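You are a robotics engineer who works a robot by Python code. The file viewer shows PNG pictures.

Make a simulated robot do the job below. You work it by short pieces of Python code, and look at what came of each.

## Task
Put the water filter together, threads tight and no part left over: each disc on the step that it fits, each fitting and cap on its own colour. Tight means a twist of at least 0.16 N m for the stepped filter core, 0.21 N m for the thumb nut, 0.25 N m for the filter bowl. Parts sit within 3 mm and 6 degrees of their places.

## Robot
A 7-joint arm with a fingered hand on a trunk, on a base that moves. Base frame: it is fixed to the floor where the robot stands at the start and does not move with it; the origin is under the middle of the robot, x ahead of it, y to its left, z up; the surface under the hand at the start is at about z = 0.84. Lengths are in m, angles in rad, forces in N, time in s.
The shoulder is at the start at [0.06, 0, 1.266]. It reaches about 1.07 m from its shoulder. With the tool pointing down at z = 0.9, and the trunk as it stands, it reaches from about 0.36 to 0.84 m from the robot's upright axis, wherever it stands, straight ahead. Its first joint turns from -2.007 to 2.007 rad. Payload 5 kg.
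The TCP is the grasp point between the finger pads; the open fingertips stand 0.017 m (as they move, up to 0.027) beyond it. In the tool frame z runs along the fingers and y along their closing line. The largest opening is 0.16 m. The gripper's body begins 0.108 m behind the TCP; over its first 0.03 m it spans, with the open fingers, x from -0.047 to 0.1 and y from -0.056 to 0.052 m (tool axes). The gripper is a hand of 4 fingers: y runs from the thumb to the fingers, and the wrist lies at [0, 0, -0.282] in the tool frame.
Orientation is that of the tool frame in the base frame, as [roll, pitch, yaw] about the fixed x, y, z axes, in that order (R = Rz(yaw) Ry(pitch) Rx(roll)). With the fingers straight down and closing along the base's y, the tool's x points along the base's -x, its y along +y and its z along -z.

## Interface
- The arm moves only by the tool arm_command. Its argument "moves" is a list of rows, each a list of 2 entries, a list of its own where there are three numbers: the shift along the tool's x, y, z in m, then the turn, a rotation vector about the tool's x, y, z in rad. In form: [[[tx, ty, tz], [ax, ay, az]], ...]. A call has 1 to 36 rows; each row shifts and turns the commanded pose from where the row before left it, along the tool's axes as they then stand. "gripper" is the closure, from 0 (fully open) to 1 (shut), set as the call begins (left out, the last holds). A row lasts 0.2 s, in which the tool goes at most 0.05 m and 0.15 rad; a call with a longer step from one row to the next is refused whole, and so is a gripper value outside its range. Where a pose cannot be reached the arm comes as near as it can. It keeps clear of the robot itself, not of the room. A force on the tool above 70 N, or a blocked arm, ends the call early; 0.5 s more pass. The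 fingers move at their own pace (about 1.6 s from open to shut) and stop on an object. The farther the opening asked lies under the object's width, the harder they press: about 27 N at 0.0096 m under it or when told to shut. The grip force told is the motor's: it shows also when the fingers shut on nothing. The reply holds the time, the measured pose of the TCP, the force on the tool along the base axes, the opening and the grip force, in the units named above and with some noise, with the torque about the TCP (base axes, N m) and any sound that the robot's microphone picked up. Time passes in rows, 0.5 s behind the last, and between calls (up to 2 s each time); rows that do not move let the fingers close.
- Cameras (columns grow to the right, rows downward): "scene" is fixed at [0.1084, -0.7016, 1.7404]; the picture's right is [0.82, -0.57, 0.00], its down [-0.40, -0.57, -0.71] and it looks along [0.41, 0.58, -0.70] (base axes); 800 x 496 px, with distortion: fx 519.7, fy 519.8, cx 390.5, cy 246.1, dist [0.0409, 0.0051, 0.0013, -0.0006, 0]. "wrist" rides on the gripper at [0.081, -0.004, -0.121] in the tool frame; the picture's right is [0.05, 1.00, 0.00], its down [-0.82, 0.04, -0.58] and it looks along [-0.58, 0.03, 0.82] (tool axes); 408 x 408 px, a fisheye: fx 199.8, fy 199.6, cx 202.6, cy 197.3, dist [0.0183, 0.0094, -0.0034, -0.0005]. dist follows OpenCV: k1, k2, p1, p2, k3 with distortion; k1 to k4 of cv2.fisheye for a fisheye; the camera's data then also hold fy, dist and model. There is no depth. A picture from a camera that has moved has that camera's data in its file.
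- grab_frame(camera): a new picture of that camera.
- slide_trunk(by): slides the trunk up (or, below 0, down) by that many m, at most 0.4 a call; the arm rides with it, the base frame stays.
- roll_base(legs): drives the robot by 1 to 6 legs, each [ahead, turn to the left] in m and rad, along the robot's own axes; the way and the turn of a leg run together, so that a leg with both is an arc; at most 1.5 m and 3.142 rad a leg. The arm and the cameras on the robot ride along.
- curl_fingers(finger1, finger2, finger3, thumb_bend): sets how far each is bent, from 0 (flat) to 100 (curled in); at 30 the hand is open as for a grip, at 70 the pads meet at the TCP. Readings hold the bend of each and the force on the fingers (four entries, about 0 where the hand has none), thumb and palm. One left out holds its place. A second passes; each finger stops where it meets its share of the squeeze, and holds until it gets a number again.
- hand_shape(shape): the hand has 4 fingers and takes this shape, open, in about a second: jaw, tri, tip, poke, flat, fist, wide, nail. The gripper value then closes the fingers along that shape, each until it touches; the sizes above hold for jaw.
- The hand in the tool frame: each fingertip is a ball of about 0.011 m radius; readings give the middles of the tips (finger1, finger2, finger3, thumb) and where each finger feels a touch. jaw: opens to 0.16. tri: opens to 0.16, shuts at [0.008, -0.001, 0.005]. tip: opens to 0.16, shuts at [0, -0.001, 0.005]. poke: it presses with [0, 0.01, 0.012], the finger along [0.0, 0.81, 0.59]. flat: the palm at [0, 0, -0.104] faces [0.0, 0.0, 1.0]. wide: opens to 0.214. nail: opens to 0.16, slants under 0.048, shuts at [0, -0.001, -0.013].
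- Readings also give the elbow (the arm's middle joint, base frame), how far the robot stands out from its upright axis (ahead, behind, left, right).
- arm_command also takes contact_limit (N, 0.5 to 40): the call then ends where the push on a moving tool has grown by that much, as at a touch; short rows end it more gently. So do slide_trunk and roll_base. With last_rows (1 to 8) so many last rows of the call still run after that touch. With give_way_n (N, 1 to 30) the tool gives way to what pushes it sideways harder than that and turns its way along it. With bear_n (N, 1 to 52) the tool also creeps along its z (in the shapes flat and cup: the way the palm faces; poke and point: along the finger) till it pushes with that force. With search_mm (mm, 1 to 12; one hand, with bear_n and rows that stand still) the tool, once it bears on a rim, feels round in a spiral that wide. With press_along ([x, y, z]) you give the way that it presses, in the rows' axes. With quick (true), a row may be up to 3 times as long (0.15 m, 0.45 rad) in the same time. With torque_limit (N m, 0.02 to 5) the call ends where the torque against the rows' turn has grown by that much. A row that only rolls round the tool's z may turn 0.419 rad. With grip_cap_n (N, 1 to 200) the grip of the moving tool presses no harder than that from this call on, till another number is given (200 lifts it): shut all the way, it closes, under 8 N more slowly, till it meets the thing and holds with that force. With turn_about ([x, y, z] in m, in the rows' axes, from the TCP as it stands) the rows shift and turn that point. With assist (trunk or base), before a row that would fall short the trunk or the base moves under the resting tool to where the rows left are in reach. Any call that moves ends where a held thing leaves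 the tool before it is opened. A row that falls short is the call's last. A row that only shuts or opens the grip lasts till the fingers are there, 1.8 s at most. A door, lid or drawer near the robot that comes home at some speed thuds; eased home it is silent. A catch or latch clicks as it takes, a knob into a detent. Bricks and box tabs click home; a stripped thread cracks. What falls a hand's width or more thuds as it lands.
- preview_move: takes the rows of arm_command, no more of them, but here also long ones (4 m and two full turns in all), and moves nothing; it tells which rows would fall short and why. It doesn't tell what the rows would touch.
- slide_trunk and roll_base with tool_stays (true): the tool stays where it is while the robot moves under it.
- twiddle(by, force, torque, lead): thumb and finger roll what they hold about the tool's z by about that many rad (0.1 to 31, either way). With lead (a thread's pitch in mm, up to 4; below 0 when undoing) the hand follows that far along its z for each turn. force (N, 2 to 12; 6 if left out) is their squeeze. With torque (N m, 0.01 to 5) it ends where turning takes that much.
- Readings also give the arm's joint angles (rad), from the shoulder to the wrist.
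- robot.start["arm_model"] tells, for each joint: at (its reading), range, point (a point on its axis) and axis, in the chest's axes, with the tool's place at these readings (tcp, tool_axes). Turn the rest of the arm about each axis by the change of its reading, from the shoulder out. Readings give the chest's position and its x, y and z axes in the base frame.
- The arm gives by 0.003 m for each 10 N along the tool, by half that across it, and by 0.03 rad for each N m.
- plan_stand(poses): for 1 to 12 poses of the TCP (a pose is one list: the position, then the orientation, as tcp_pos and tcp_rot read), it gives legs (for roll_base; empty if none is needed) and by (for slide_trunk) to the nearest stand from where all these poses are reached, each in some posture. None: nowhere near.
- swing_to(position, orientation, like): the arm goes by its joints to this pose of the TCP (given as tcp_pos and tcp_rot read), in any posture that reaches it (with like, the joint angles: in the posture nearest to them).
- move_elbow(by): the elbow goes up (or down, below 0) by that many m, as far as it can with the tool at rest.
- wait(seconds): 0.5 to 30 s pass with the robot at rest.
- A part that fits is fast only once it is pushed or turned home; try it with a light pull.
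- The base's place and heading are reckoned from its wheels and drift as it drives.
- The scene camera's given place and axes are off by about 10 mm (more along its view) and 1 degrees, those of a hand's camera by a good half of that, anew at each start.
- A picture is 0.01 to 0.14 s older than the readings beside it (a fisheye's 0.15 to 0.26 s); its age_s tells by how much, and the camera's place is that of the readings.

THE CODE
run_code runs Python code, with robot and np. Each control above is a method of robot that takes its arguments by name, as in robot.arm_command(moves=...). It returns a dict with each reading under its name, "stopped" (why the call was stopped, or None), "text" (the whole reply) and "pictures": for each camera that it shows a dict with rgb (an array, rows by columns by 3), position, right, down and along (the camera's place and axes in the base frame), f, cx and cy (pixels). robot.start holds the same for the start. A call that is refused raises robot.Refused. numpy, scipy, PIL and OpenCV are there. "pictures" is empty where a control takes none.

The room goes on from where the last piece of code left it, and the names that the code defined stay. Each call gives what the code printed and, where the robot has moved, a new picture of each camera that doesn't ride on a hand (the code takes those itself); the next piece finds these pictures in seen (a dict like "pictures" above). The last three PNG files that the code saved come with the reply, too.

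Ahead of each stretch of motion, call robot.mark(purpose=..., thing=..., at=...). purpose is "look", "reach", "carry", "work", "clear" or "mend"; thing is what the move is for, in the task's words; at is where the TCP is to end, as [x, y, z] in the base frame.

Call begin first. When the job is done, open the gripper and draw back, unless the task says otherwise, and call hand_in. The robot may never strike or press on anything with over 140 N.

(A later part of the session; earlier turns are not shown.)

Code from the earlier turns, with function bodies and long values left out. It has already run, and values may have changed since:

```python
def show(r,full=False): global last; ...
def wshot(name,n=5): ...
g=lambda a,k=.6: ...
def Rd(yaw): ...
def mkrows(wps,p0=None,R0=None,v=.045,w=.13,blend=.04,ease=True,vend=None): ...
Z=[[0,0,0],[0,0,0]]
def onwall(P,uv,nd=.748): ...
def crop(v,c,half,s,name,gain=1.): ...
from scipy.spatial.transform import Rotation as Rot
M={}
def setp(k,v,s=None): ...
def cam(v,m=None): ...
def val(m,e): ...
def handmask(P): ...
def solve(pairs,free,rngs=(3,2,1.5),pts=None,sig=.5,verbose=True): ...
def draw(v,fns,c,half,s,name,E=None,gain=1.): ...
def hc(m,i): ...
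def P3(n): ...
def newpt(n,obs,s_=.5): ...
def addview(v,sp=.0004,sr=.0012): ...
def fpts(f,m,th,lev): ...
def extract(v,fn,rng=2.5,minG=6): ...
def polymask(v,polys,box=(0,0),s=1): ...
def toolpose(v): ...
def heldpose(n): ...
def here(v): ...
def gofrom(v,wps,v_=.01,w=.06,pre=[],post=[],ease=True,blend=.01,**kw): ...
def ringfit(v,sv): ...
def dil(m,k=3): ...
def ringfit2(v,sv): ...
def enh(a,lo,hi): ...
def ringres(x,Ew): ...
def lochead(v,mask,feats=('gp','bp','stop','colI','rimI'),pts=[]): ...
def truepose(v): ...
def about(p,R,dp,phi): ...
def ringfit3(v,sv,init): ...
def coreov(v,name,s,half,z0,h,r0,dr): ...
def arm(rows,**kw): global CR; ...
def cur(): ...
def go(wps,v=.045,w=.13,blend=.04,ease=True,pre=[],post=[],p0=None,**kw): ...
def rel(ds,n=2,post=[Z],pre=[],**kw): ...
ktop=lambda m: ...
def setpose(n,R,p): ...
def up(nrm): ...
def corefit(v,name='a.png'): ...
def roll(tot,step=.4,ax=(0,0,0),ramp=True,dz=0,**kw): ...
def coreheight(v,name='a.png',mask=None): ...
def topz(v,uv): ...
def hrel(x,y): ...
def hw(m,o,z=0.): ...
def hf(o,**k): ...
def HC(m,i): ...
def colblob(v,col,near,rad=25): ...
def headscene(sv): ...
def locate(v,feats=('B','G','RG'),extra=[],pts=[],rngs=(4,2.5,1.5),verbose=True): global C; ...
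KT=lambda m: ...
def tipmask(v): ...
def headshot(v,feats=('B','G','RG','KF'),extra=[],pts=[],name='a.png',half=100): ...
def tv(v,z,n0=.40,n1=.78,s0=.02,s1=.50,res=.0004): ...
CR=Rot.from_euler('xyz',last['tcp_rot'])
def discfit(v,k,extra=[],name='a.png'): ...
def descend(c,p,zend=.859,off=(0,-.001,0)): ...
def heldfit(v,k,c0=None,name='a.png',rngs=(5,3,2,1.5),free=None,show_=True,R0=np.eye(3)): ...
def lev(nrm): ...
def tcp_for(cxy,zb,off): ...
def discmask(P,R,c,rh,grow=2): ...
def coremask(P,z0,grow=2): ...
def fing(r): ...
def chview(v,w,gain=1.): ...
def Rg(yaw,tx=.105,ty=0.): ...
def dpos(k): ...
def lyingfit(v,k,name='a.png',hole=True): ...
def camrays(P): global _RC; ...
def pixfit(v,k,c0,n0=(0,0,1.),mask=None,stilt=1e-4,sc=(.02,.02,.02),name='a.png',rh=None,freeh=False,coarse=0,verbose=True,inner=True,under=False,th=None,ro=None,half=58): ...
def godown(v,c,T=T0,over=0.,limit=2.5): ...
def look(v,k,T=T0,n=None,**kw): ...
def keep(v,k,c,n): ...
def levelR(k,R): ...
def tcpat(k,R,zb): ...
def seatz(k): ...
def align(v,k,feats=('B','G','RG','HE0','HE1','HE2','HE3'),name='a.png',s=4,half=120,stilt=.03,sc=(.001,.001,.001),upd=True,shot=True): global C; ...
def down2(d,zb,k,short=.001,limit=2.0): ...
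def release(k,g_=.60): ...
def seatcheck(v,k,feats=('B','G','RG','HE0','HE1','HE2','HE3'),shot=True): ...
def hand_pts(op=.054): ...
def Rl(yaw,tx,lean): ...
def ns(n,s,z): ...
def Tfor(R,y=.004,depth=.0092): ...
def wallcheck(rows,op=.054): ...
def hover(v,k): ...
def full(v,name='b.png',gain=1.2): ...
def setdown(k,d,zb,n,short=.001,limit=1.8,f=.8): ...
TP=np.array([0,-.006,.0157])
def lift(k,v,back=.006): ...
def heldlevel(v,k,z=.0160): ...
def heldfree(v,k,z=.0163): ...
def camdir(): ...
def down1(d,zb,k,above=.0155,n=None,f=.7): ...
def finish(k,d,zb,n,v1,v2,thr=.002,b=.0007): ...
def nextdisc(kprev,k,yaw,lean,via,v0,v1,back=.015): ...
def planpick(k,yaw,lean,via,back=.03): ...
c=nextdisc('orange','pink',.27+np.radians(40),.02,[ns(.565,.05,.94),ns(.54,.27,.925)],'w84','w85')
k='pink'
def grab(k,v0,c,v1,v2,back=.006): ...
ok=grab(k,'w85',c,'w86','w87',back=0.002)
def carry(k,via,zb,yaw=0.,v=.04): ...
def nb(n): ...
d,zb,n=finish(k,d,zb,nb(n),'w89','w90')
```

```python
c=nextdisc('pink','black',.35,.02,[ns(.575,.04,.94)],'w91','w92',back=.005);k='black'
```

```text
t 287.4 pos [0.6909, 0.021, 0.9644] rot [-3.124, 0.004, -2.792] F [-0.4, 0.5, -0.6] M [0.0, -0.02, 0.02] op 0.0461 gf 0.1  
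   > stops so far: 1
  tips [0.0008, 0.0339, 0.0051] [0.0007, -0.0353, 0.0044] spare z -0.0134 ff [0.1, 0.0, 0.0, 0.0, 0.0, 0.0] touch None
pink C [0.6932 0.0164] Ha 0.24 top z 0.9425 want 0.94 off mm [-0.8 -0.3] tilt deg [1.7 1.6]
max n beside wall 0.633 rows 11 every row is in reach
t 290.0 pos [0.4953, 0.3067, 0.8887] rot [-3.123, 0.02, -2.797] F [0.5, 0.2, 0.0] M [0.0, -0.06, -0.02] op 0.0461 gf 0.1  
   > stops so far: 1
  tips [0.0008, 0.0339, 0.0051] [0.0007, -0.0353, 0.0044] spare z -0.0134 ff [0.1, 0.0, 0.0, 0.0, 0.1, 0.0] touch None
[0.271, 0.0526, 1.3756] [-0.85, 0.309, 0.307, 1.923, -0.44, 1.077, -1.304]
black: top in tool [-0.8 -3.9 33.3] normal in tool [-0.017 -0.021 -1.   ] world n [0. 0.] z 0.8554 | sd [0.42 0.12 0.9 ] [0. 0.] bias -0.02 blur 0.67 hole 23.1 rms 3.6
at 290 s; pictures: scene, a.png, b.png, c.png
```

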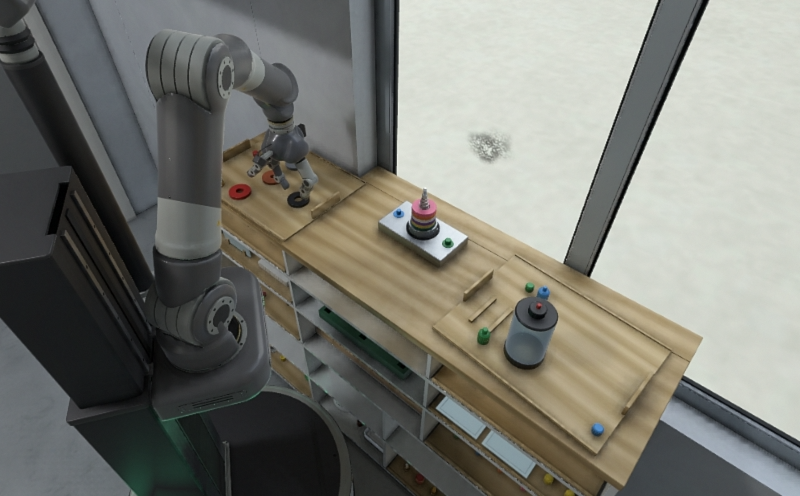

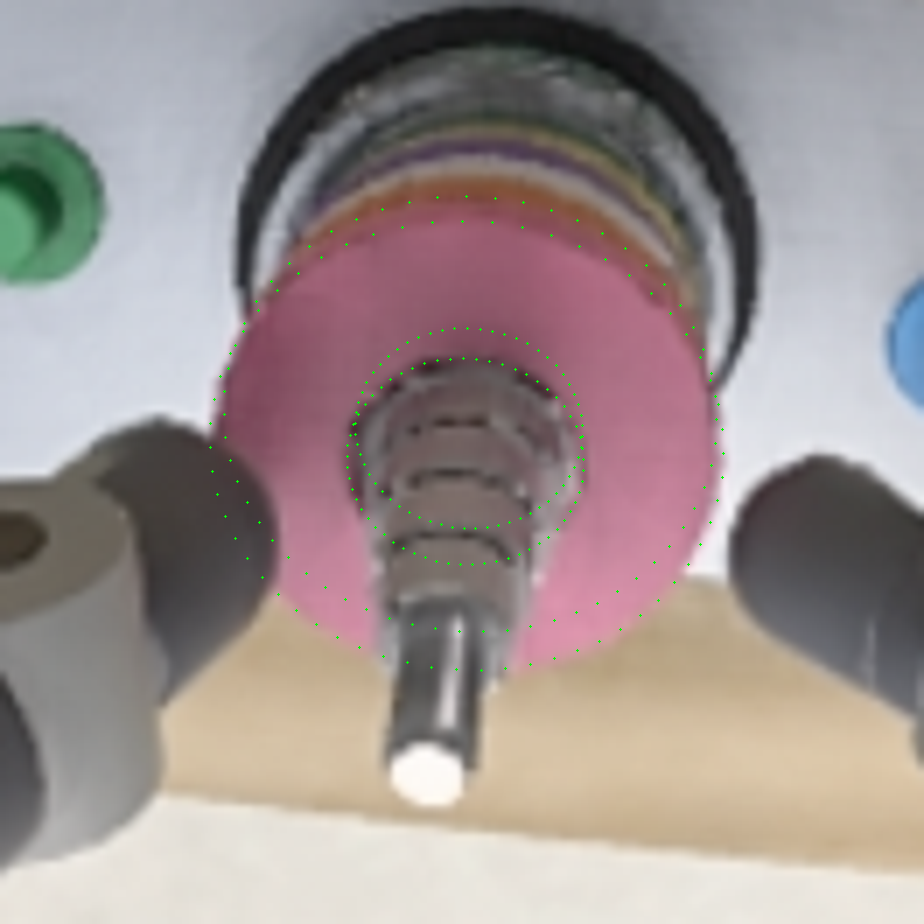

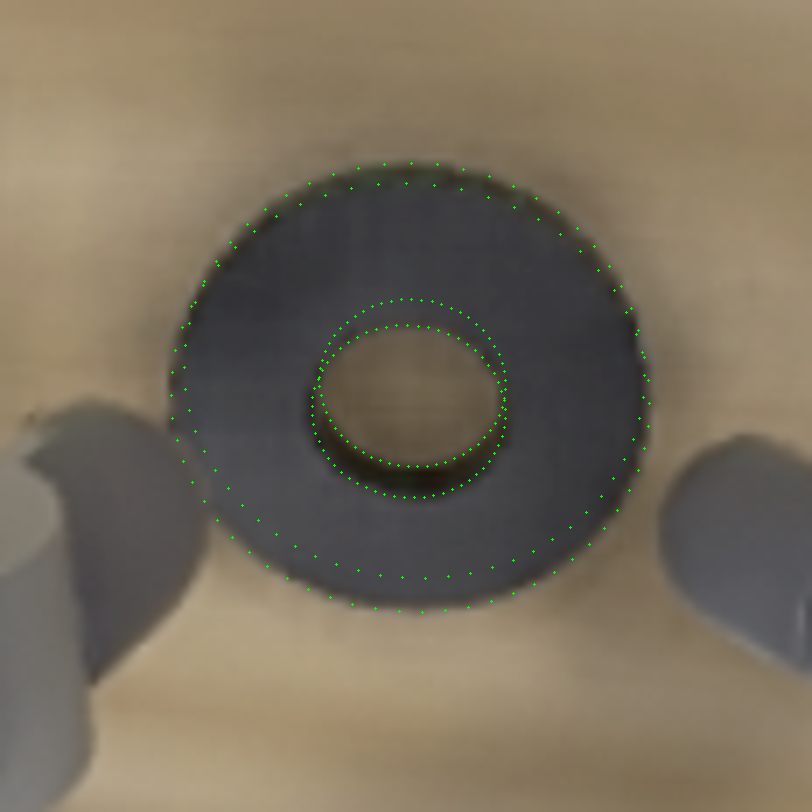

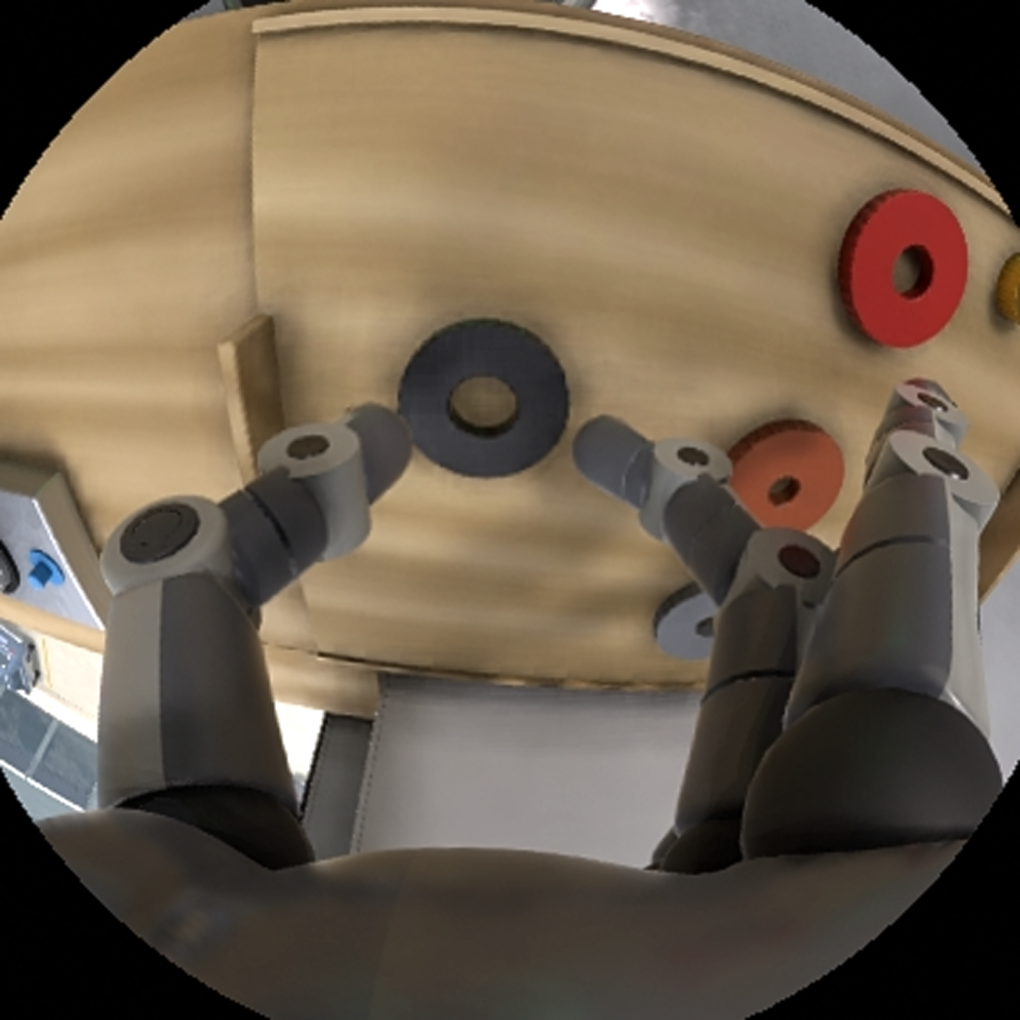

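```python
ok=grab(k,'w92',c,'w93','w94',back=0.);print(ok)
if ok:
    r=carry(k,[ns(.575,.10,.93),ns(.595,.0,.98)],.984)
    d,zb,n=align('w95',k,stilt=.05,sc=(.001,.001,.0004),name='c.png')
```

```text
move mm [  0.4   1.9 -21.7]
t 291.7 pos [0.4948, 0.3098, 0.8694] rot [-3.121, 0.02, -2.797] F [0.6, -0.5, 1.1] M [-0.07, -0.02, -0.01] op 0.0461 gf 0.1 STOP: stopped in row 6: the force on the tool changed by as much as was asked; the commanded pose now lies on the row's line, as far along as the tool got
   > touch: [-, -, -, [-0.0006, -0.0341, 0.0161]]
   > stops so far: 1
   > stopped in row 6: the force on the tool changed by as much as was asked; the commanded pose now lies on the row's line, as far along as the tool got
  tips [0.0008, 0.0339, 0.0051] [0.0007, -0.0353, 0.0044] spare z -0.0134 ff [0.0, 0.0, 0.1, 0.1, 1.4, 0.0] touch [None, None, None, [-0.0006, -0.0341, 0.0161]]
black: top in tool [-0.1 -6.7 14.7] normal in tool [-0.02 -0.02 -1.  ] world n [ 0. -0.] z 0.8554 | sd [0.16 0.07 0.26] [0. 0.] bias 0.15 blur 0.67 hole 23.4 rms 3.5
t 293.3 pos [0.4955, 0.3097, 0.8715] rot [-3.123, 0.019, -2.796] F [-0.2, 0.1, 3.8] M [0.01, 0.01, 0.01] op 0.0327 gf 5.4  
   > mean force: [0.16, 0.13, 2.93]
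   > touch: [-, [0.0031, 0.0233, 0.017], -, [-0.0055, -0.032, 0.0179]]
   > stops so far: 1
  tips [-0.0001, 0.0242, 0.0053] [0.0006, -0.0296, 0.0038] spare z 0.0008 ff [0.0, 5.3, 0.0, 0.1, 4.5, 0.0] touch [None, [0.0031, 0.0233, 0.017], None, [-0.0055, -0.032, 0.0179]]
t 294.6 pos [0.4951, 0.3103, 0.8943] rot [-3.122, 0.019, -2.795] F [0.8, 0.2, 0.3] M [-0.01, -0.02, 0.0] op 0.0327 gf 5.3  
   > touch: [-, [0.0052, 0.0225, 0.0162], -, [-0.0067, -0.0319, 0.0178]]
   > stops so far: 1
  tips [-0.0001, 0.0242, 0.0053] [0.0006, -0.0296, 0.0038] spare z 0.0008 ff [0.1, 3.6, 0.1, 0.0, 3.8, 0.0] touch [None, [0.0052, 0.0225, 0.0162], None, [-0.0067, -0.0319, 0.0178]]
black: top in tool [-0. -5. 16.] normal in tool [-0.02  -0.012 -1.   ] world n [-0.001  0.008] z 0.879 | sd [0.17 0.08 0.37] [0.008 0.007] bias 0.12 blur 0.64 hole 23.4 rms 3.6
black: top in tool [-0.1 -5.  16.2] normal in tool [-0.018 -0.012 -1.   ] world n [-0.003  0.007] z 0.8788 | sd [0.14 0.08 0.27] [0.007 0.007] bias 0.14 blur 0.64 hole 23.4 rms 3.6
True
t 297.8 pos [0.6921, 0.0205, 1.0099] rot [-3.13, 0.015, -2.792] F [0.6, 0.0, 0.1] M [-0.01, 0.01, -0.01] op 0.0327 gf 5.1  
   > touch: [-, [0.0061, 0.0241, 0.0171], -, [-0.0061, -0.0318, 0.0175]]
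   > stops so far: 1
  tips [-0.0001, 0.0242, 0.0053] [0.0006, -0.0296, 0.0038] spare z 0.0008 ff [0.0, 3.4, 0.0, 0.0, 3.5, 0.0] touch [None, [0.0061, 0.0241, 0.0171], None, [-0.0061, -0.0318, 0.0175]]
black held [-0.1 -4.9 15.1] [-0.044 -0.019 -0.999] was [-0.1 -5.  16.2] [-0.018 -0.012 -1.   ]
  C [0.6919 0.0154] Ha 0.237 bottom z 0.9869 seat 0.941 shift mm [-1.19  0.66] (by old hold [-1.48  0.68] ) normal [0.027 0.003]
at 298 s; pictures: scene, a.png, b.png, c.png
```

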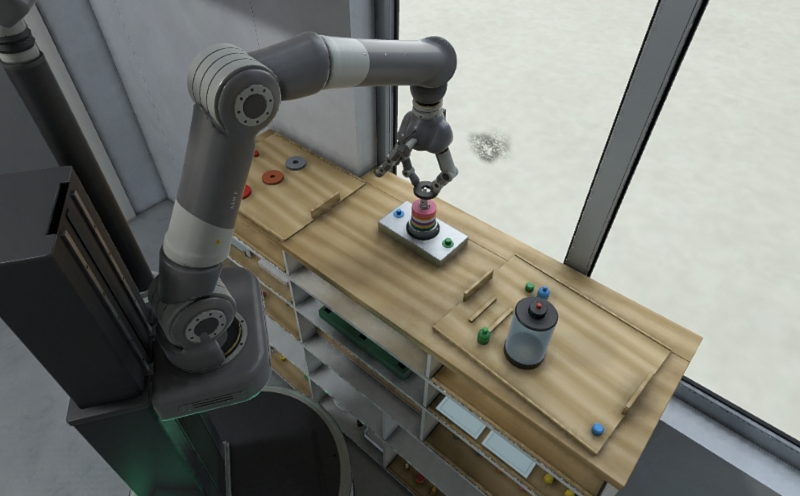

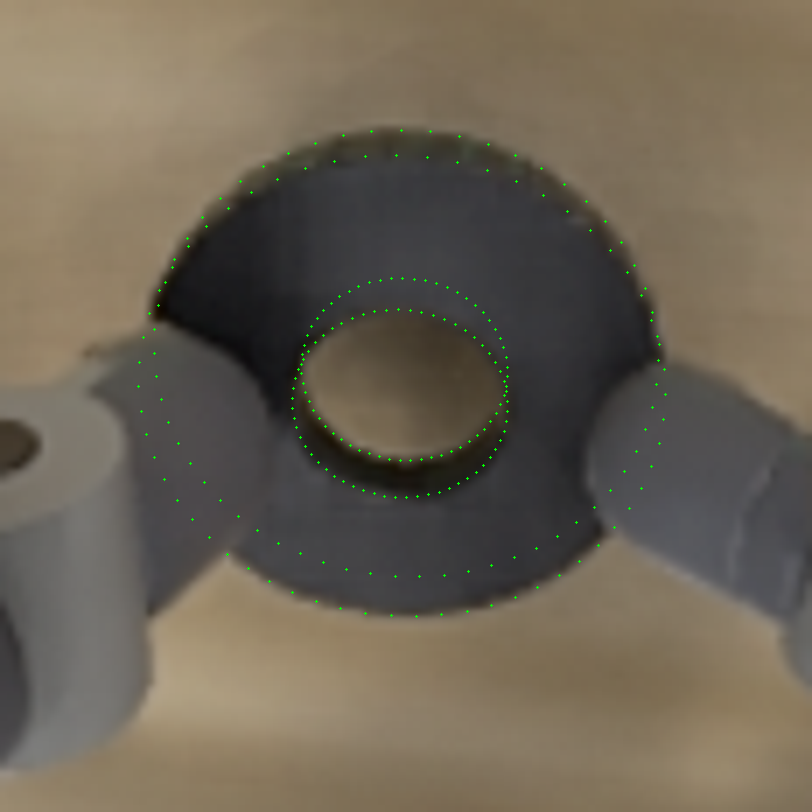

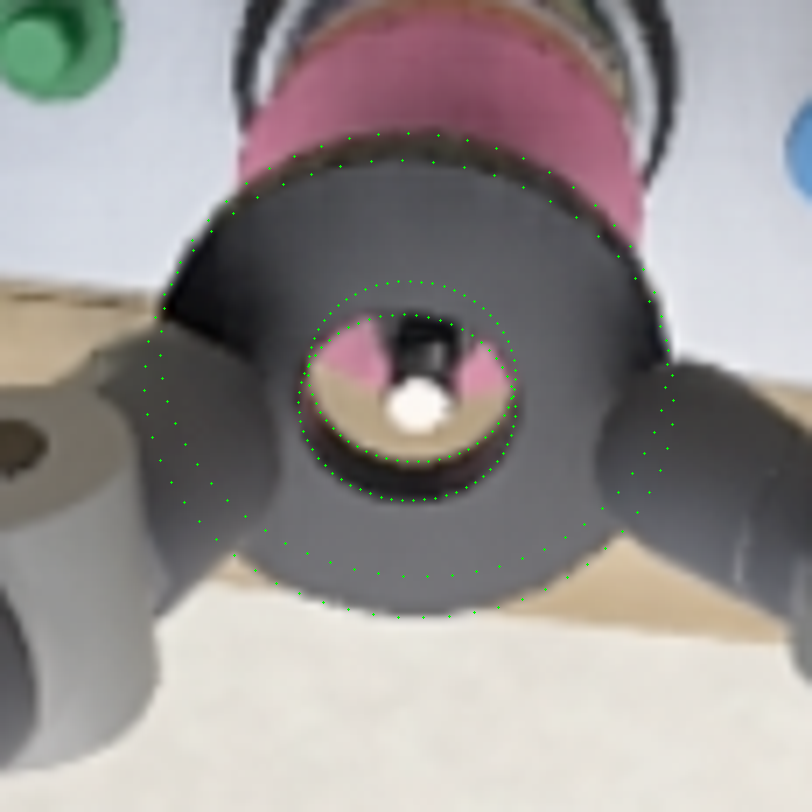

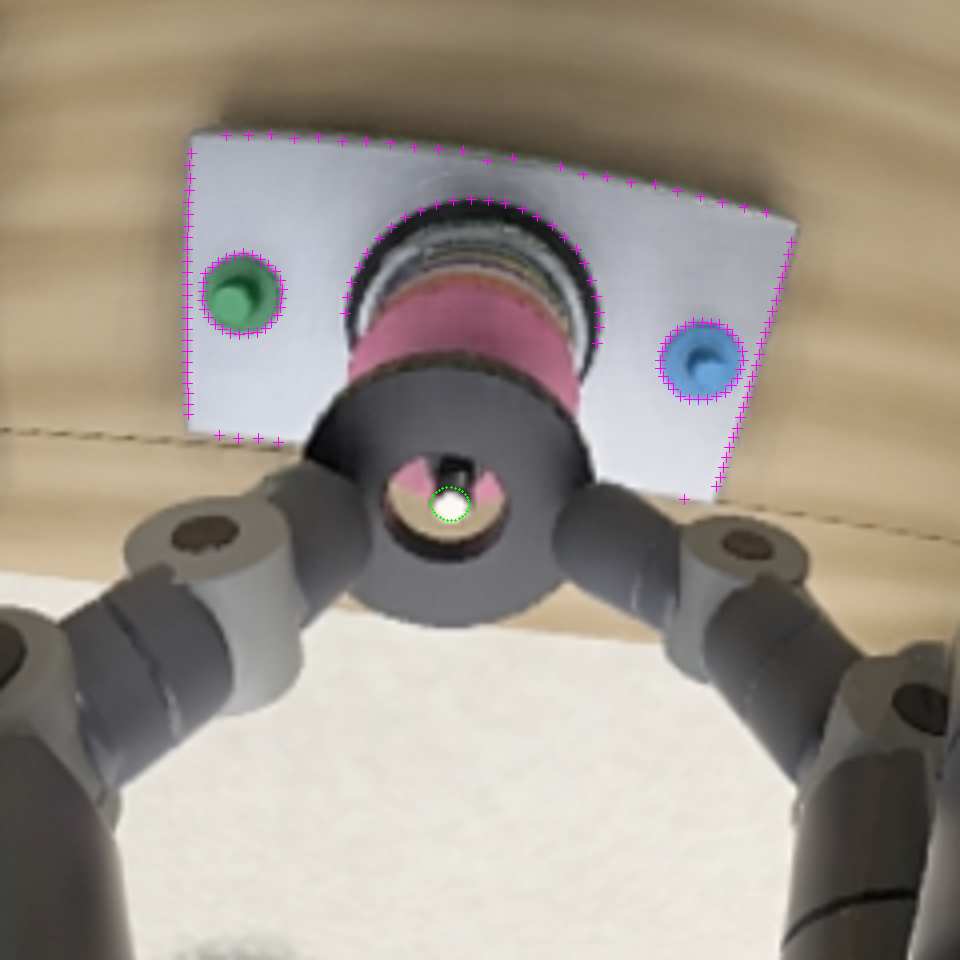

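```python
d,zb,n=finish(k,d+[.0005,0,0],zb,nb(n),'w96','w97')
```

```text
t 299.0 pos [0.6898, 0.0218, 0.9788] rot [-3.13, 0.015, -2.792] F [-0.2, 0.6, -0.1] M [0.01, 0.01, -0.01] op 0.0327 gf 4.4  
   > touch: [-, [0.0062, 0.0244, 0.0181], -, [-0.0066, -0.0322, 0.0174]]
   > stops so far: 1
  tips [-0.0001, 0.0242, 0.0053] [0.0006, -0.0296, 0.0038] spare z 0.0008 ff [0.0, 3.4, 0.0, 0.0, 3.3, 0.1] touch [None, [0.0062, 0.0244, 0.0181], None, [-0.0066, -0.0322, 0.0174]]
black held [ 0.1 -4.9 14.7] [-0.046 -0.017 -0.999] was [-0.1 -4.9 15.1] [-0.044 -0.019 -0.999]
  C [0.6916 0.0161] Ha 0.242 bottom z 0.9579 seat 0.941 shift mm [0.44 0.03] (by old hold [ 0.26 -0.06] ) normal [0.029 0.007]
t 301.0 pos [0.69, 0.0202, 0.965] rot [-3.13, 0.016, -2.792] F [-0.1, 0.6, 0.1] M [0.01, -0.05, 0.04] op 0.0326 gf 4.7 STOP: stopped in row 7: the force on the tool changed by as much as was asked; the commanded pose now lies on the row's line, as far along as the tool got
   > touch: [-, [0.0025, 0.0222, 0.0169], -, [-0.0029, -0.0314, 0.0185]]
   > stops so far: 1
   > stopped in row 7: the force on the tool changed by as much as was asked; the commanded pose now lies on the row's line, as far along as the tool got
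  tips [-0.0001, 0.0242, 0.0053] [0.0006, -0.0296, 0.0038] spare z 0.0008 ff [0.0, 4.2, 0.0, 0.0, 4.0, 0.0] touch [None, [0.0025, 0.0222, 0.0169], None, [-0.0029, -0.0314, 0.0185]]
black held [ 0.  -5.  14.8] [-0.051 -0.024 -0.998] was [-0.1 -4.9 15.1] [-0.044 -0.019 -0.999]
  C [0.6932 0.0175] Ha 0.238 bottom z 0.9429 seat 0.941 shift mm [ 0.13 -0.05] (by old hold [-0.01 -0.09] ) normal [ 0.035 -0.   ]
at 301 s; pictures: scene, b.png, a.png
```

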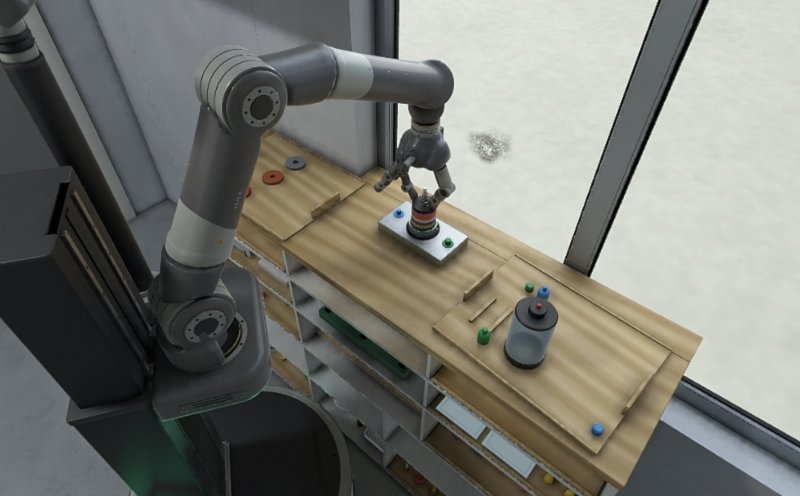

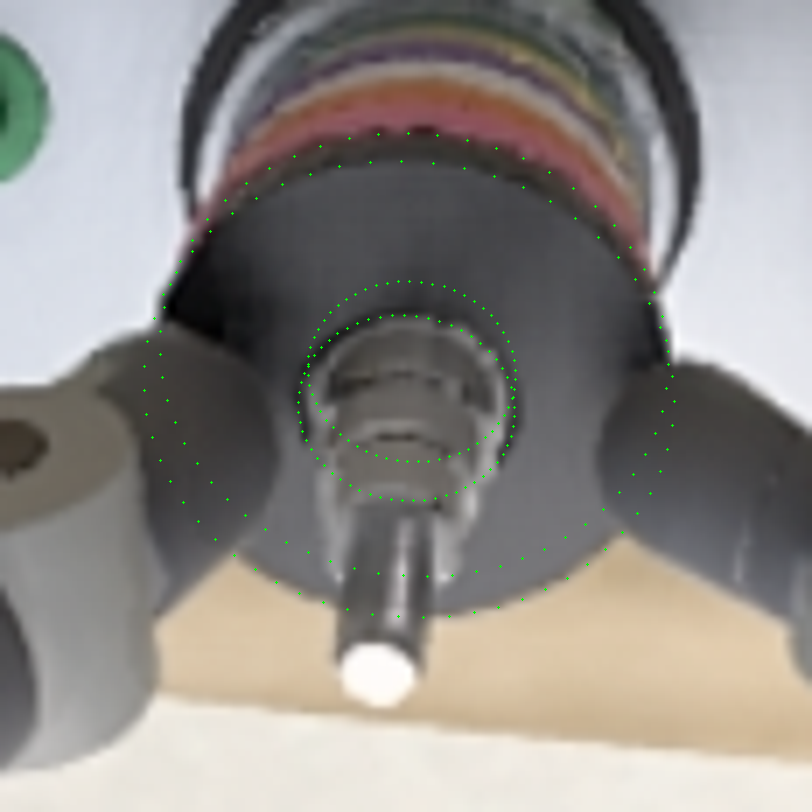

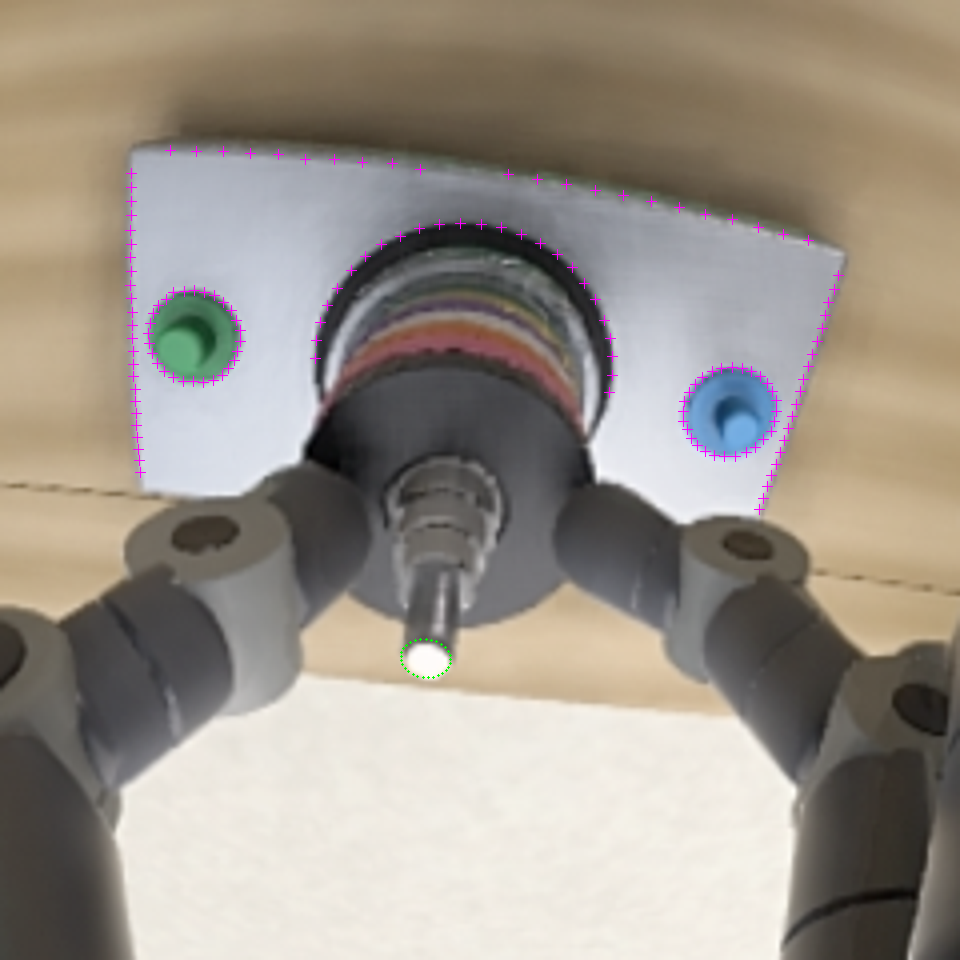

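```python
c=nextdisc('black','red',-.06,.02,[ns(.545,.02,.945),ns(.495,.19,.925)],'w98','w99',back=0.);k='red'
```

```text
t 302.8 pos [0.6899, 0.0209, 0.9736] rot [-3.13, 0.015, -2.792] F [-1.0, 1.1, -0.3] M [0.03, -0.02, 0.0] op 0.046 gf 0.1  
   > stops so far: 1
  tips [-0.0012, 0.0336, 0.0062] [-0.0011, -0.0351, 0.0041] spare z -0.0147 ff [0.0, 0.1, 0.0, 0.0, 0.1, 0.0] touch None
black C [0.6915 0.0163] Ha 0.24 top z 0.9517 want 0.949 off mm [-0.2 -0.1] tilt deg [2.  0.5]
max n beside wall 0.603 rows 15 every row is in reach
t 306.3 pos [0.3843, 0.4252, 0.8885] rot [-3.124, 0.025, 3.081] F [-0.6, 0.0, -0.3] M [0.01, 0.01, -0.02] op 0.0462 gf 0.0  
   > stops so far: 1
  tips [-0.0012, 0.0336, 0.0062] [-0.0011, -0.0351, 0.0041] spare z -0.0147 ff [0.1, 0.1, 0.1, 0.1, 0.1, 0.0] touch None
[0.2707, 0.1019, 1.3632] [-1.047, 0.407, 0.473, 1.819, -0.567, 1.15, -0.524]
red: top in tool [-0.4 -6.1 32.7] normal in tool [-0.026 -0.019 -0.999] world n [-0. -0.] z 0.8554 | sd [0.45 0.12 0.92] [0. 0.] bias 0.13 blur 0.83 hole 20.7 rms 3.5
at 306 s; pictures: scene, a.png, b.png, c.png
```

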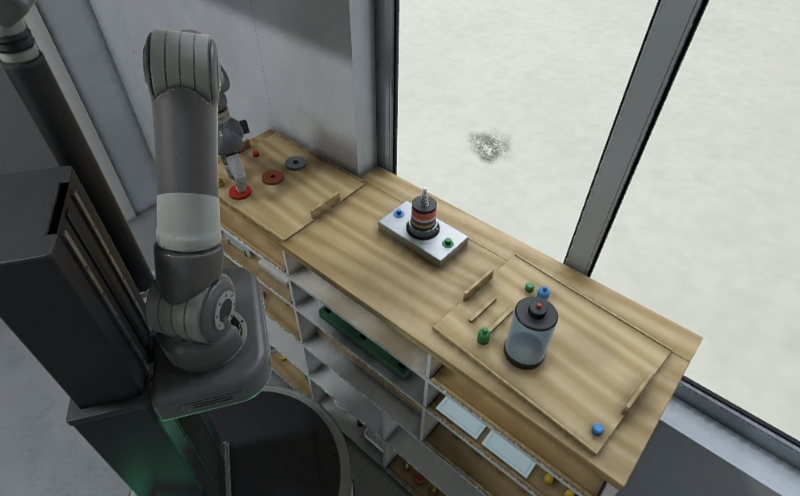

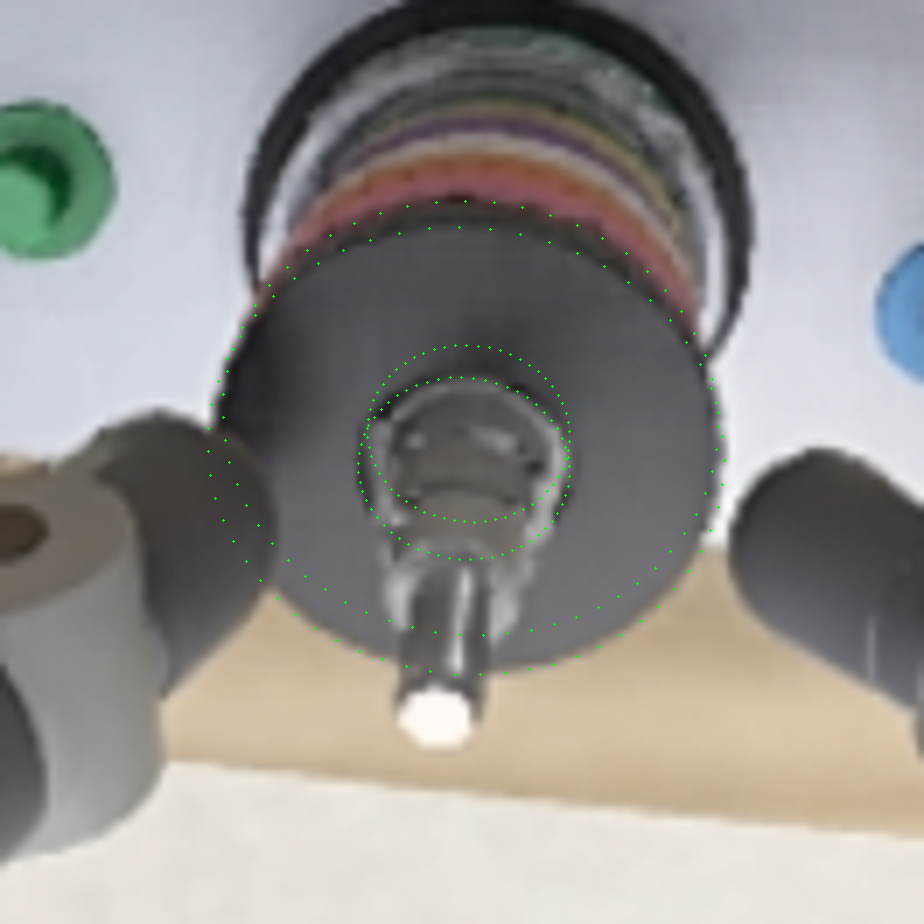

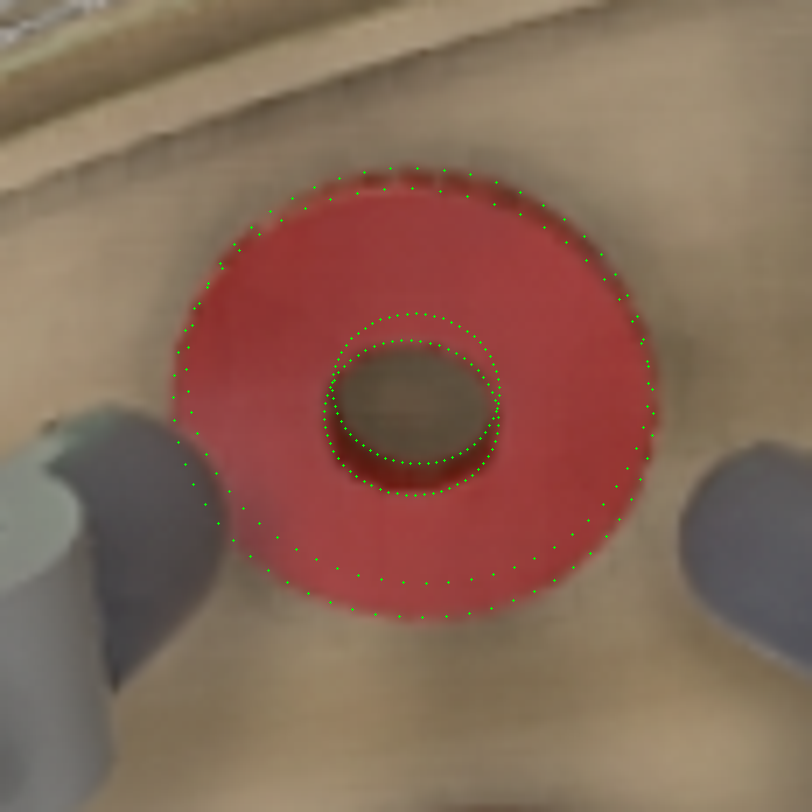

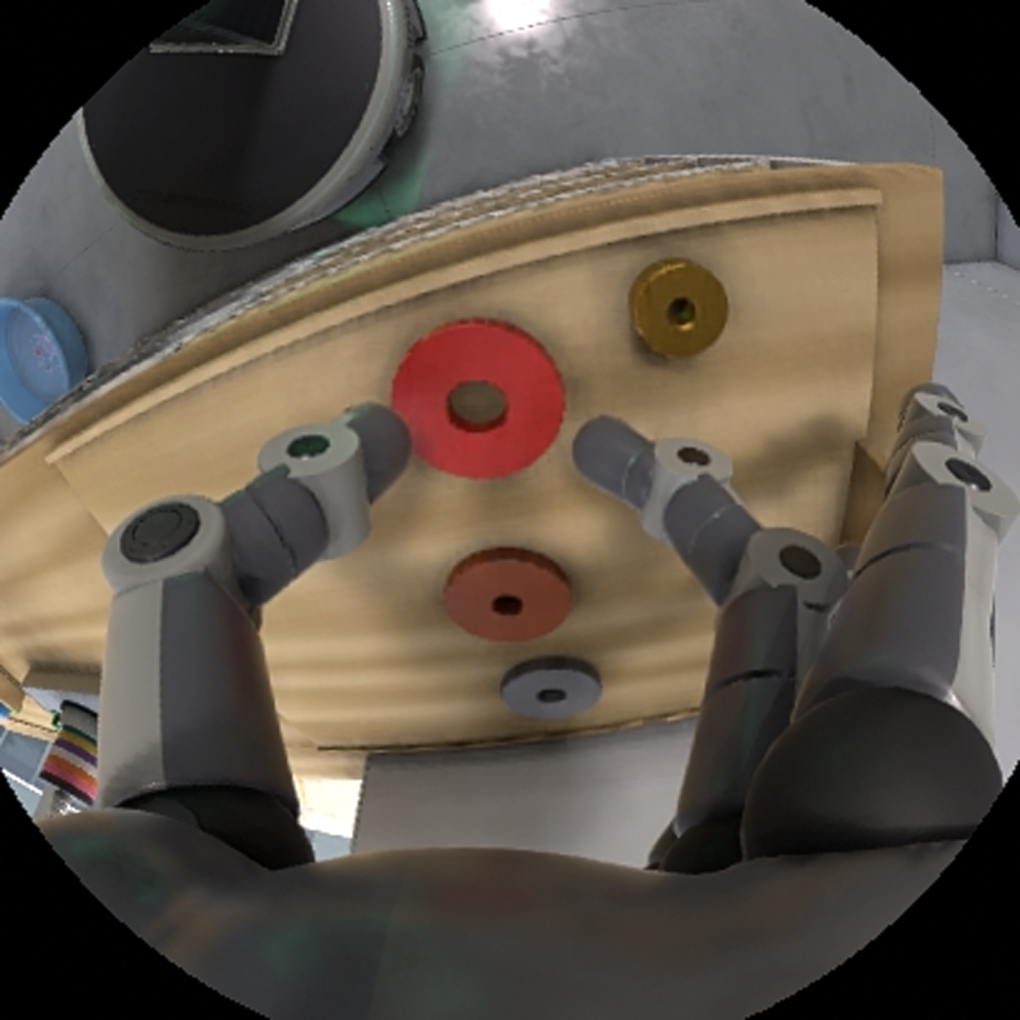

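```python
ok=grab(k,'w99',c,'w100','w101',back=0.);print(ok)
if ok:
    r=carry(k,[ns(.505,.20,.92),ns(.56,.02,.965)],.986,yaw=.3)
    d,zb,n=align('w102',k,stilt=.05,sc=(.001,.001,.0004),name='c.png')
```

```text
move mm [  0.8  -0.5 -21. ]
t 308.1 pos [0.3836, 0.4244, 0.8708] rot [-3.122, 0.025, 3.082] F [0.4, 0.1, 1.4] M [-0.09, 0.0, 0.0] op 0.0466 gf 0.1 STOP: stopped in row 6: the force on the tool changed by as much as was asked; the commanded pose now lies on the row's line, as far along as the tool got
   > touch: [-, -, -, [-0.0002, -0.0332, 0.0152]]
   > stops so far: 1
   > stopped in row 6: the force on the tool changed by as much as was asked; the commanded pose now lies on the row's line, as far along as the tool got
  tips [-0.0012, 0.0336, 0.0062] [-0.0011, -0.0351, 0.0041] spare z -0.0147 ff [0.1, 0.1, 0.1, 0.0, 1.6, 0.1] touch [None, None, None, [-0.0002, -0.0332, 0.0152]]
red: top in tool [ 0.4 -5.1 14.6] normal in tool [-0.023 -0.021 -1.   ] world n [-0. -0.] z 0.8549 | sd [0.18 0.08 0.35] [0. 0.] bias 0.04 blur 0.83 hole 20.4 rms 3.4
t 309.6 pos [0.3838, 0.425, 0.8717] rot [-3.129, 0.025, 3.081] F [0.1, 1.6, 3.3] M [0.1, 0.03, 0.0] op 0.0343 gf 5.0  
   > mean force: [0.28, 0.36, 3.57]
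   > touch: [-, [0.001, 0.0257, 0.0161], -, [-0.0005, -0.0315, 0.0181]]
   > stops so far: 1
  tips [-0.0008, 0.028, 0.0063] [0.0, -0.0283, 0.0045] spare z 0.0 ff [0.1, 5.8, 0.1, 0.0, 3.8, 0.1] touch [None, [0.001, 0.0257, 0.0161], None, [-0.0005, -0.0315, 0.0181]]
t 310.9 pos [0.3855, 0.4242, 0.8943] rot [-3.125, 0.025, 3.081] F [-0.1, 0.7, 0.0] M [0.01, 0.01, -0.01] op 0.0342 gf 4.8  
   > touch: [-, [0.0014, 0.0261, 0.0184], -, [-0.0009, -0.031, 0.0175]]
   > stops so far: 1
  tips [-0.0008, 0.028, 0.0063] [0.0005, -0.0289, 0.0047] spare z 0.0013 ff [0.1, 3.7, 0.0, 0.0, 3.9, 0.0] touch [None, [0.0014, 0.0261, 0.0184], None, [-0.0009, -0.031, 0.0175]]
red: top in tool [ 0.4 -3.3 15.9] normal in tool [-0.007 -0.006 -1.   ] world n [-0.019  0.014] z 0.8772 | sd [0.27 0.11 0.54] [0.011 0.012] bias 0.01 blur 0.75 hole 20.4 rms 3.5
red: top in tool [ 0.3 -3.3 16.2] normal in tool [-0.003 -0.005 -1.   ] world n [-0.022  0.015] z 0.8769 | sd [0.17 0.1  0.32] [0.009 0.012] bias 0.03 blur 0.75 hole 20.4 rms 3.5
True
t 314.4 pos [0.6897, 0.0196, 1.0109] rot [-3.139, 0.001, -2.906] F [-1.0, 0.3, 0.4] M [-0.01, 0.02, -0.05] op 0.0342 gf 5.0  
   > touch: [-, [0.0015, 0.0267, 0.0181], -, [-0.0025, -0.0319, 0.0182]]
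   > stops so far: 1
  tips [-0.0005, 0.027, 0.0052] [0.0005, -0.0289, 0.0047] spare z 0.0013 ff [0.0, 3.3, 0.0, 0.1, 3.4, 0.0] touch [None, [0.0015, 0.0267, 0.0181], None, [-0.0025, -0.0319, 0.0182]]
red held [ 0.3 -3.2 15.2] [-0.011  0.003 -1.   ] was [ 0.3 -3.3 16.2] [-0.003 -0.005 -1.   ]
  C [0.6931 0.0162] Ha 0.238 bottom z 0.9937 seat 0.95 shift mm [2.36 0.15] (by old hold [2.31 0.18] ) normal [0.006 0.009]
at 314 s; pictures: scene, a.png, b.png, c.png
```

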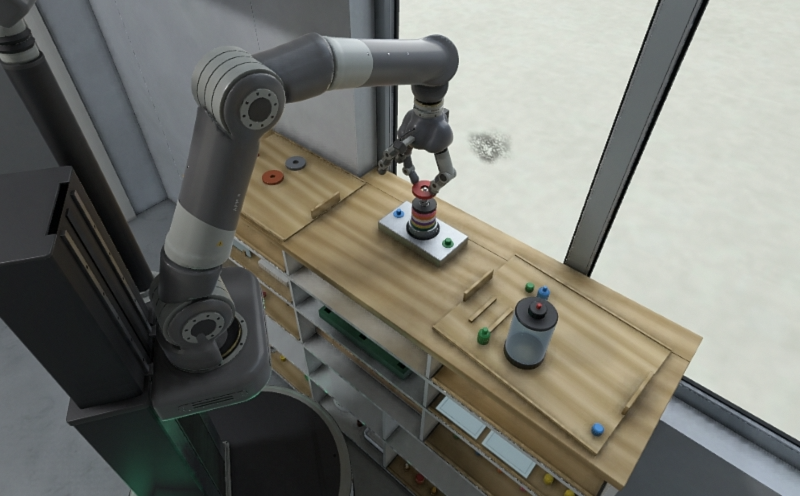

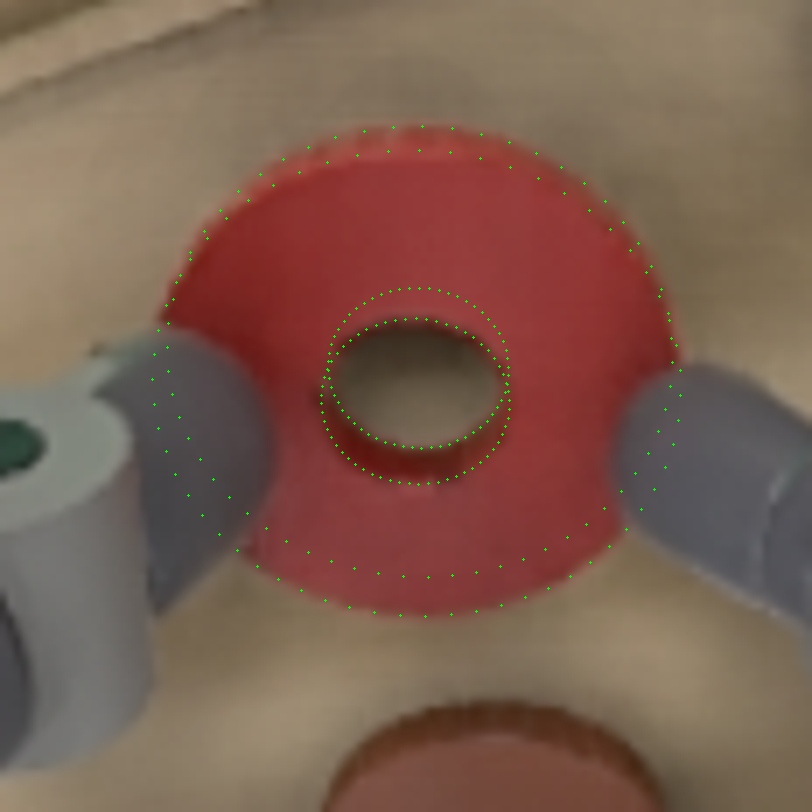

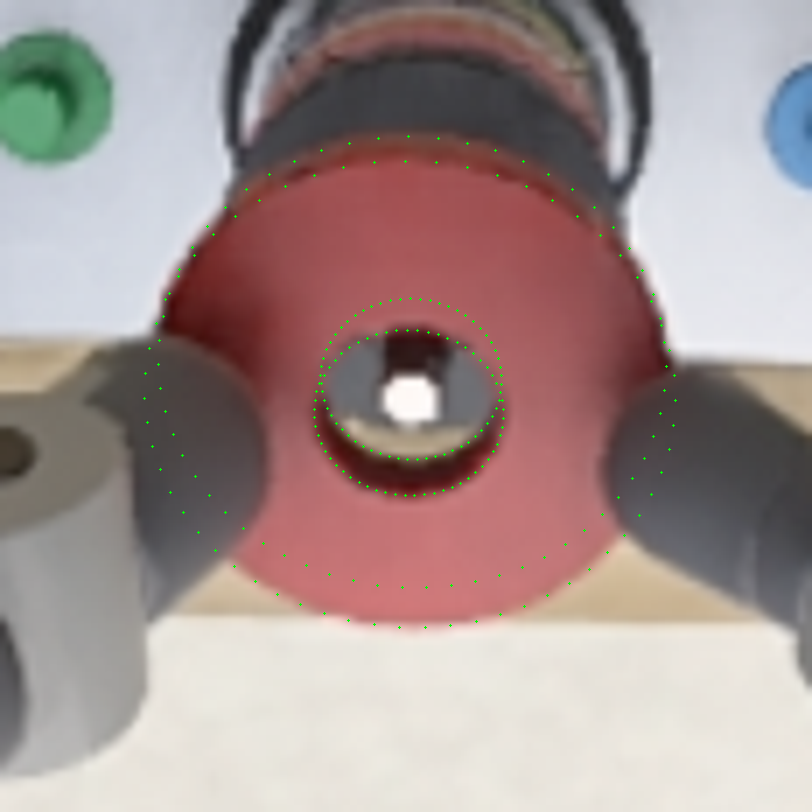

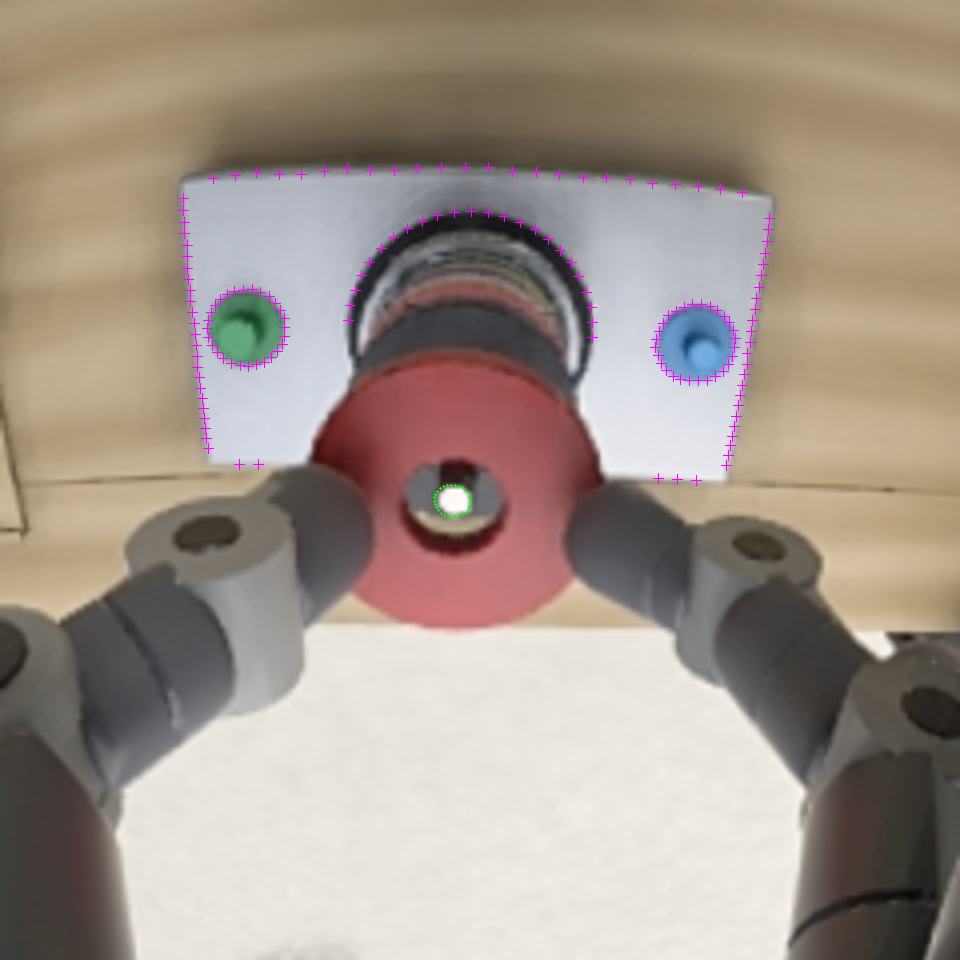

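```python
print([round(M[f'w102_{i}'],4) for i in range(6)],here('w102')[0],truepose('w102')[0])
d,zb,n=align('w103',k,stilt=.05,sc=(.001,.001,.0004),upd=False)
print([round(M[f'w103_{i}'],4) for i in range(6)],here('w103')[0],truepose('w103')[0])
```

```text
[np.float64(-0.0), np.float64(0.0035), np.float64(-0.0049), np.float64(-0.0007), np.float64(-0.0001), np.float64(-0.0001)] [0.6902 0.0193 1.0108] [0.6903 0.0193 1.0169]
red held [ 0.5 -3.2 14.8] [-0.017 -0.    -1.   ] was [ 0.3 -3.2 15.2] [-0.011  0.003 -1.   ]
  C [0.6931 0.0162] Ha 0.237 bottom z 0.9941 seat 0.95 shift mm [2.58 0.2 ] (by old hold [2.36 0.15] ) normal [0.013 0.007]
[np.float64(-0.0), np.float64(0.0035), np.float64(-0.0049), np.float64(-0.0007), np.float64(-0.0001), np.float64(-0.0001)] [0.6902 0.0193 1.0108] [0.6903 0.0193 1.0169]
at 314 s; pictures: b.png, a.png
```

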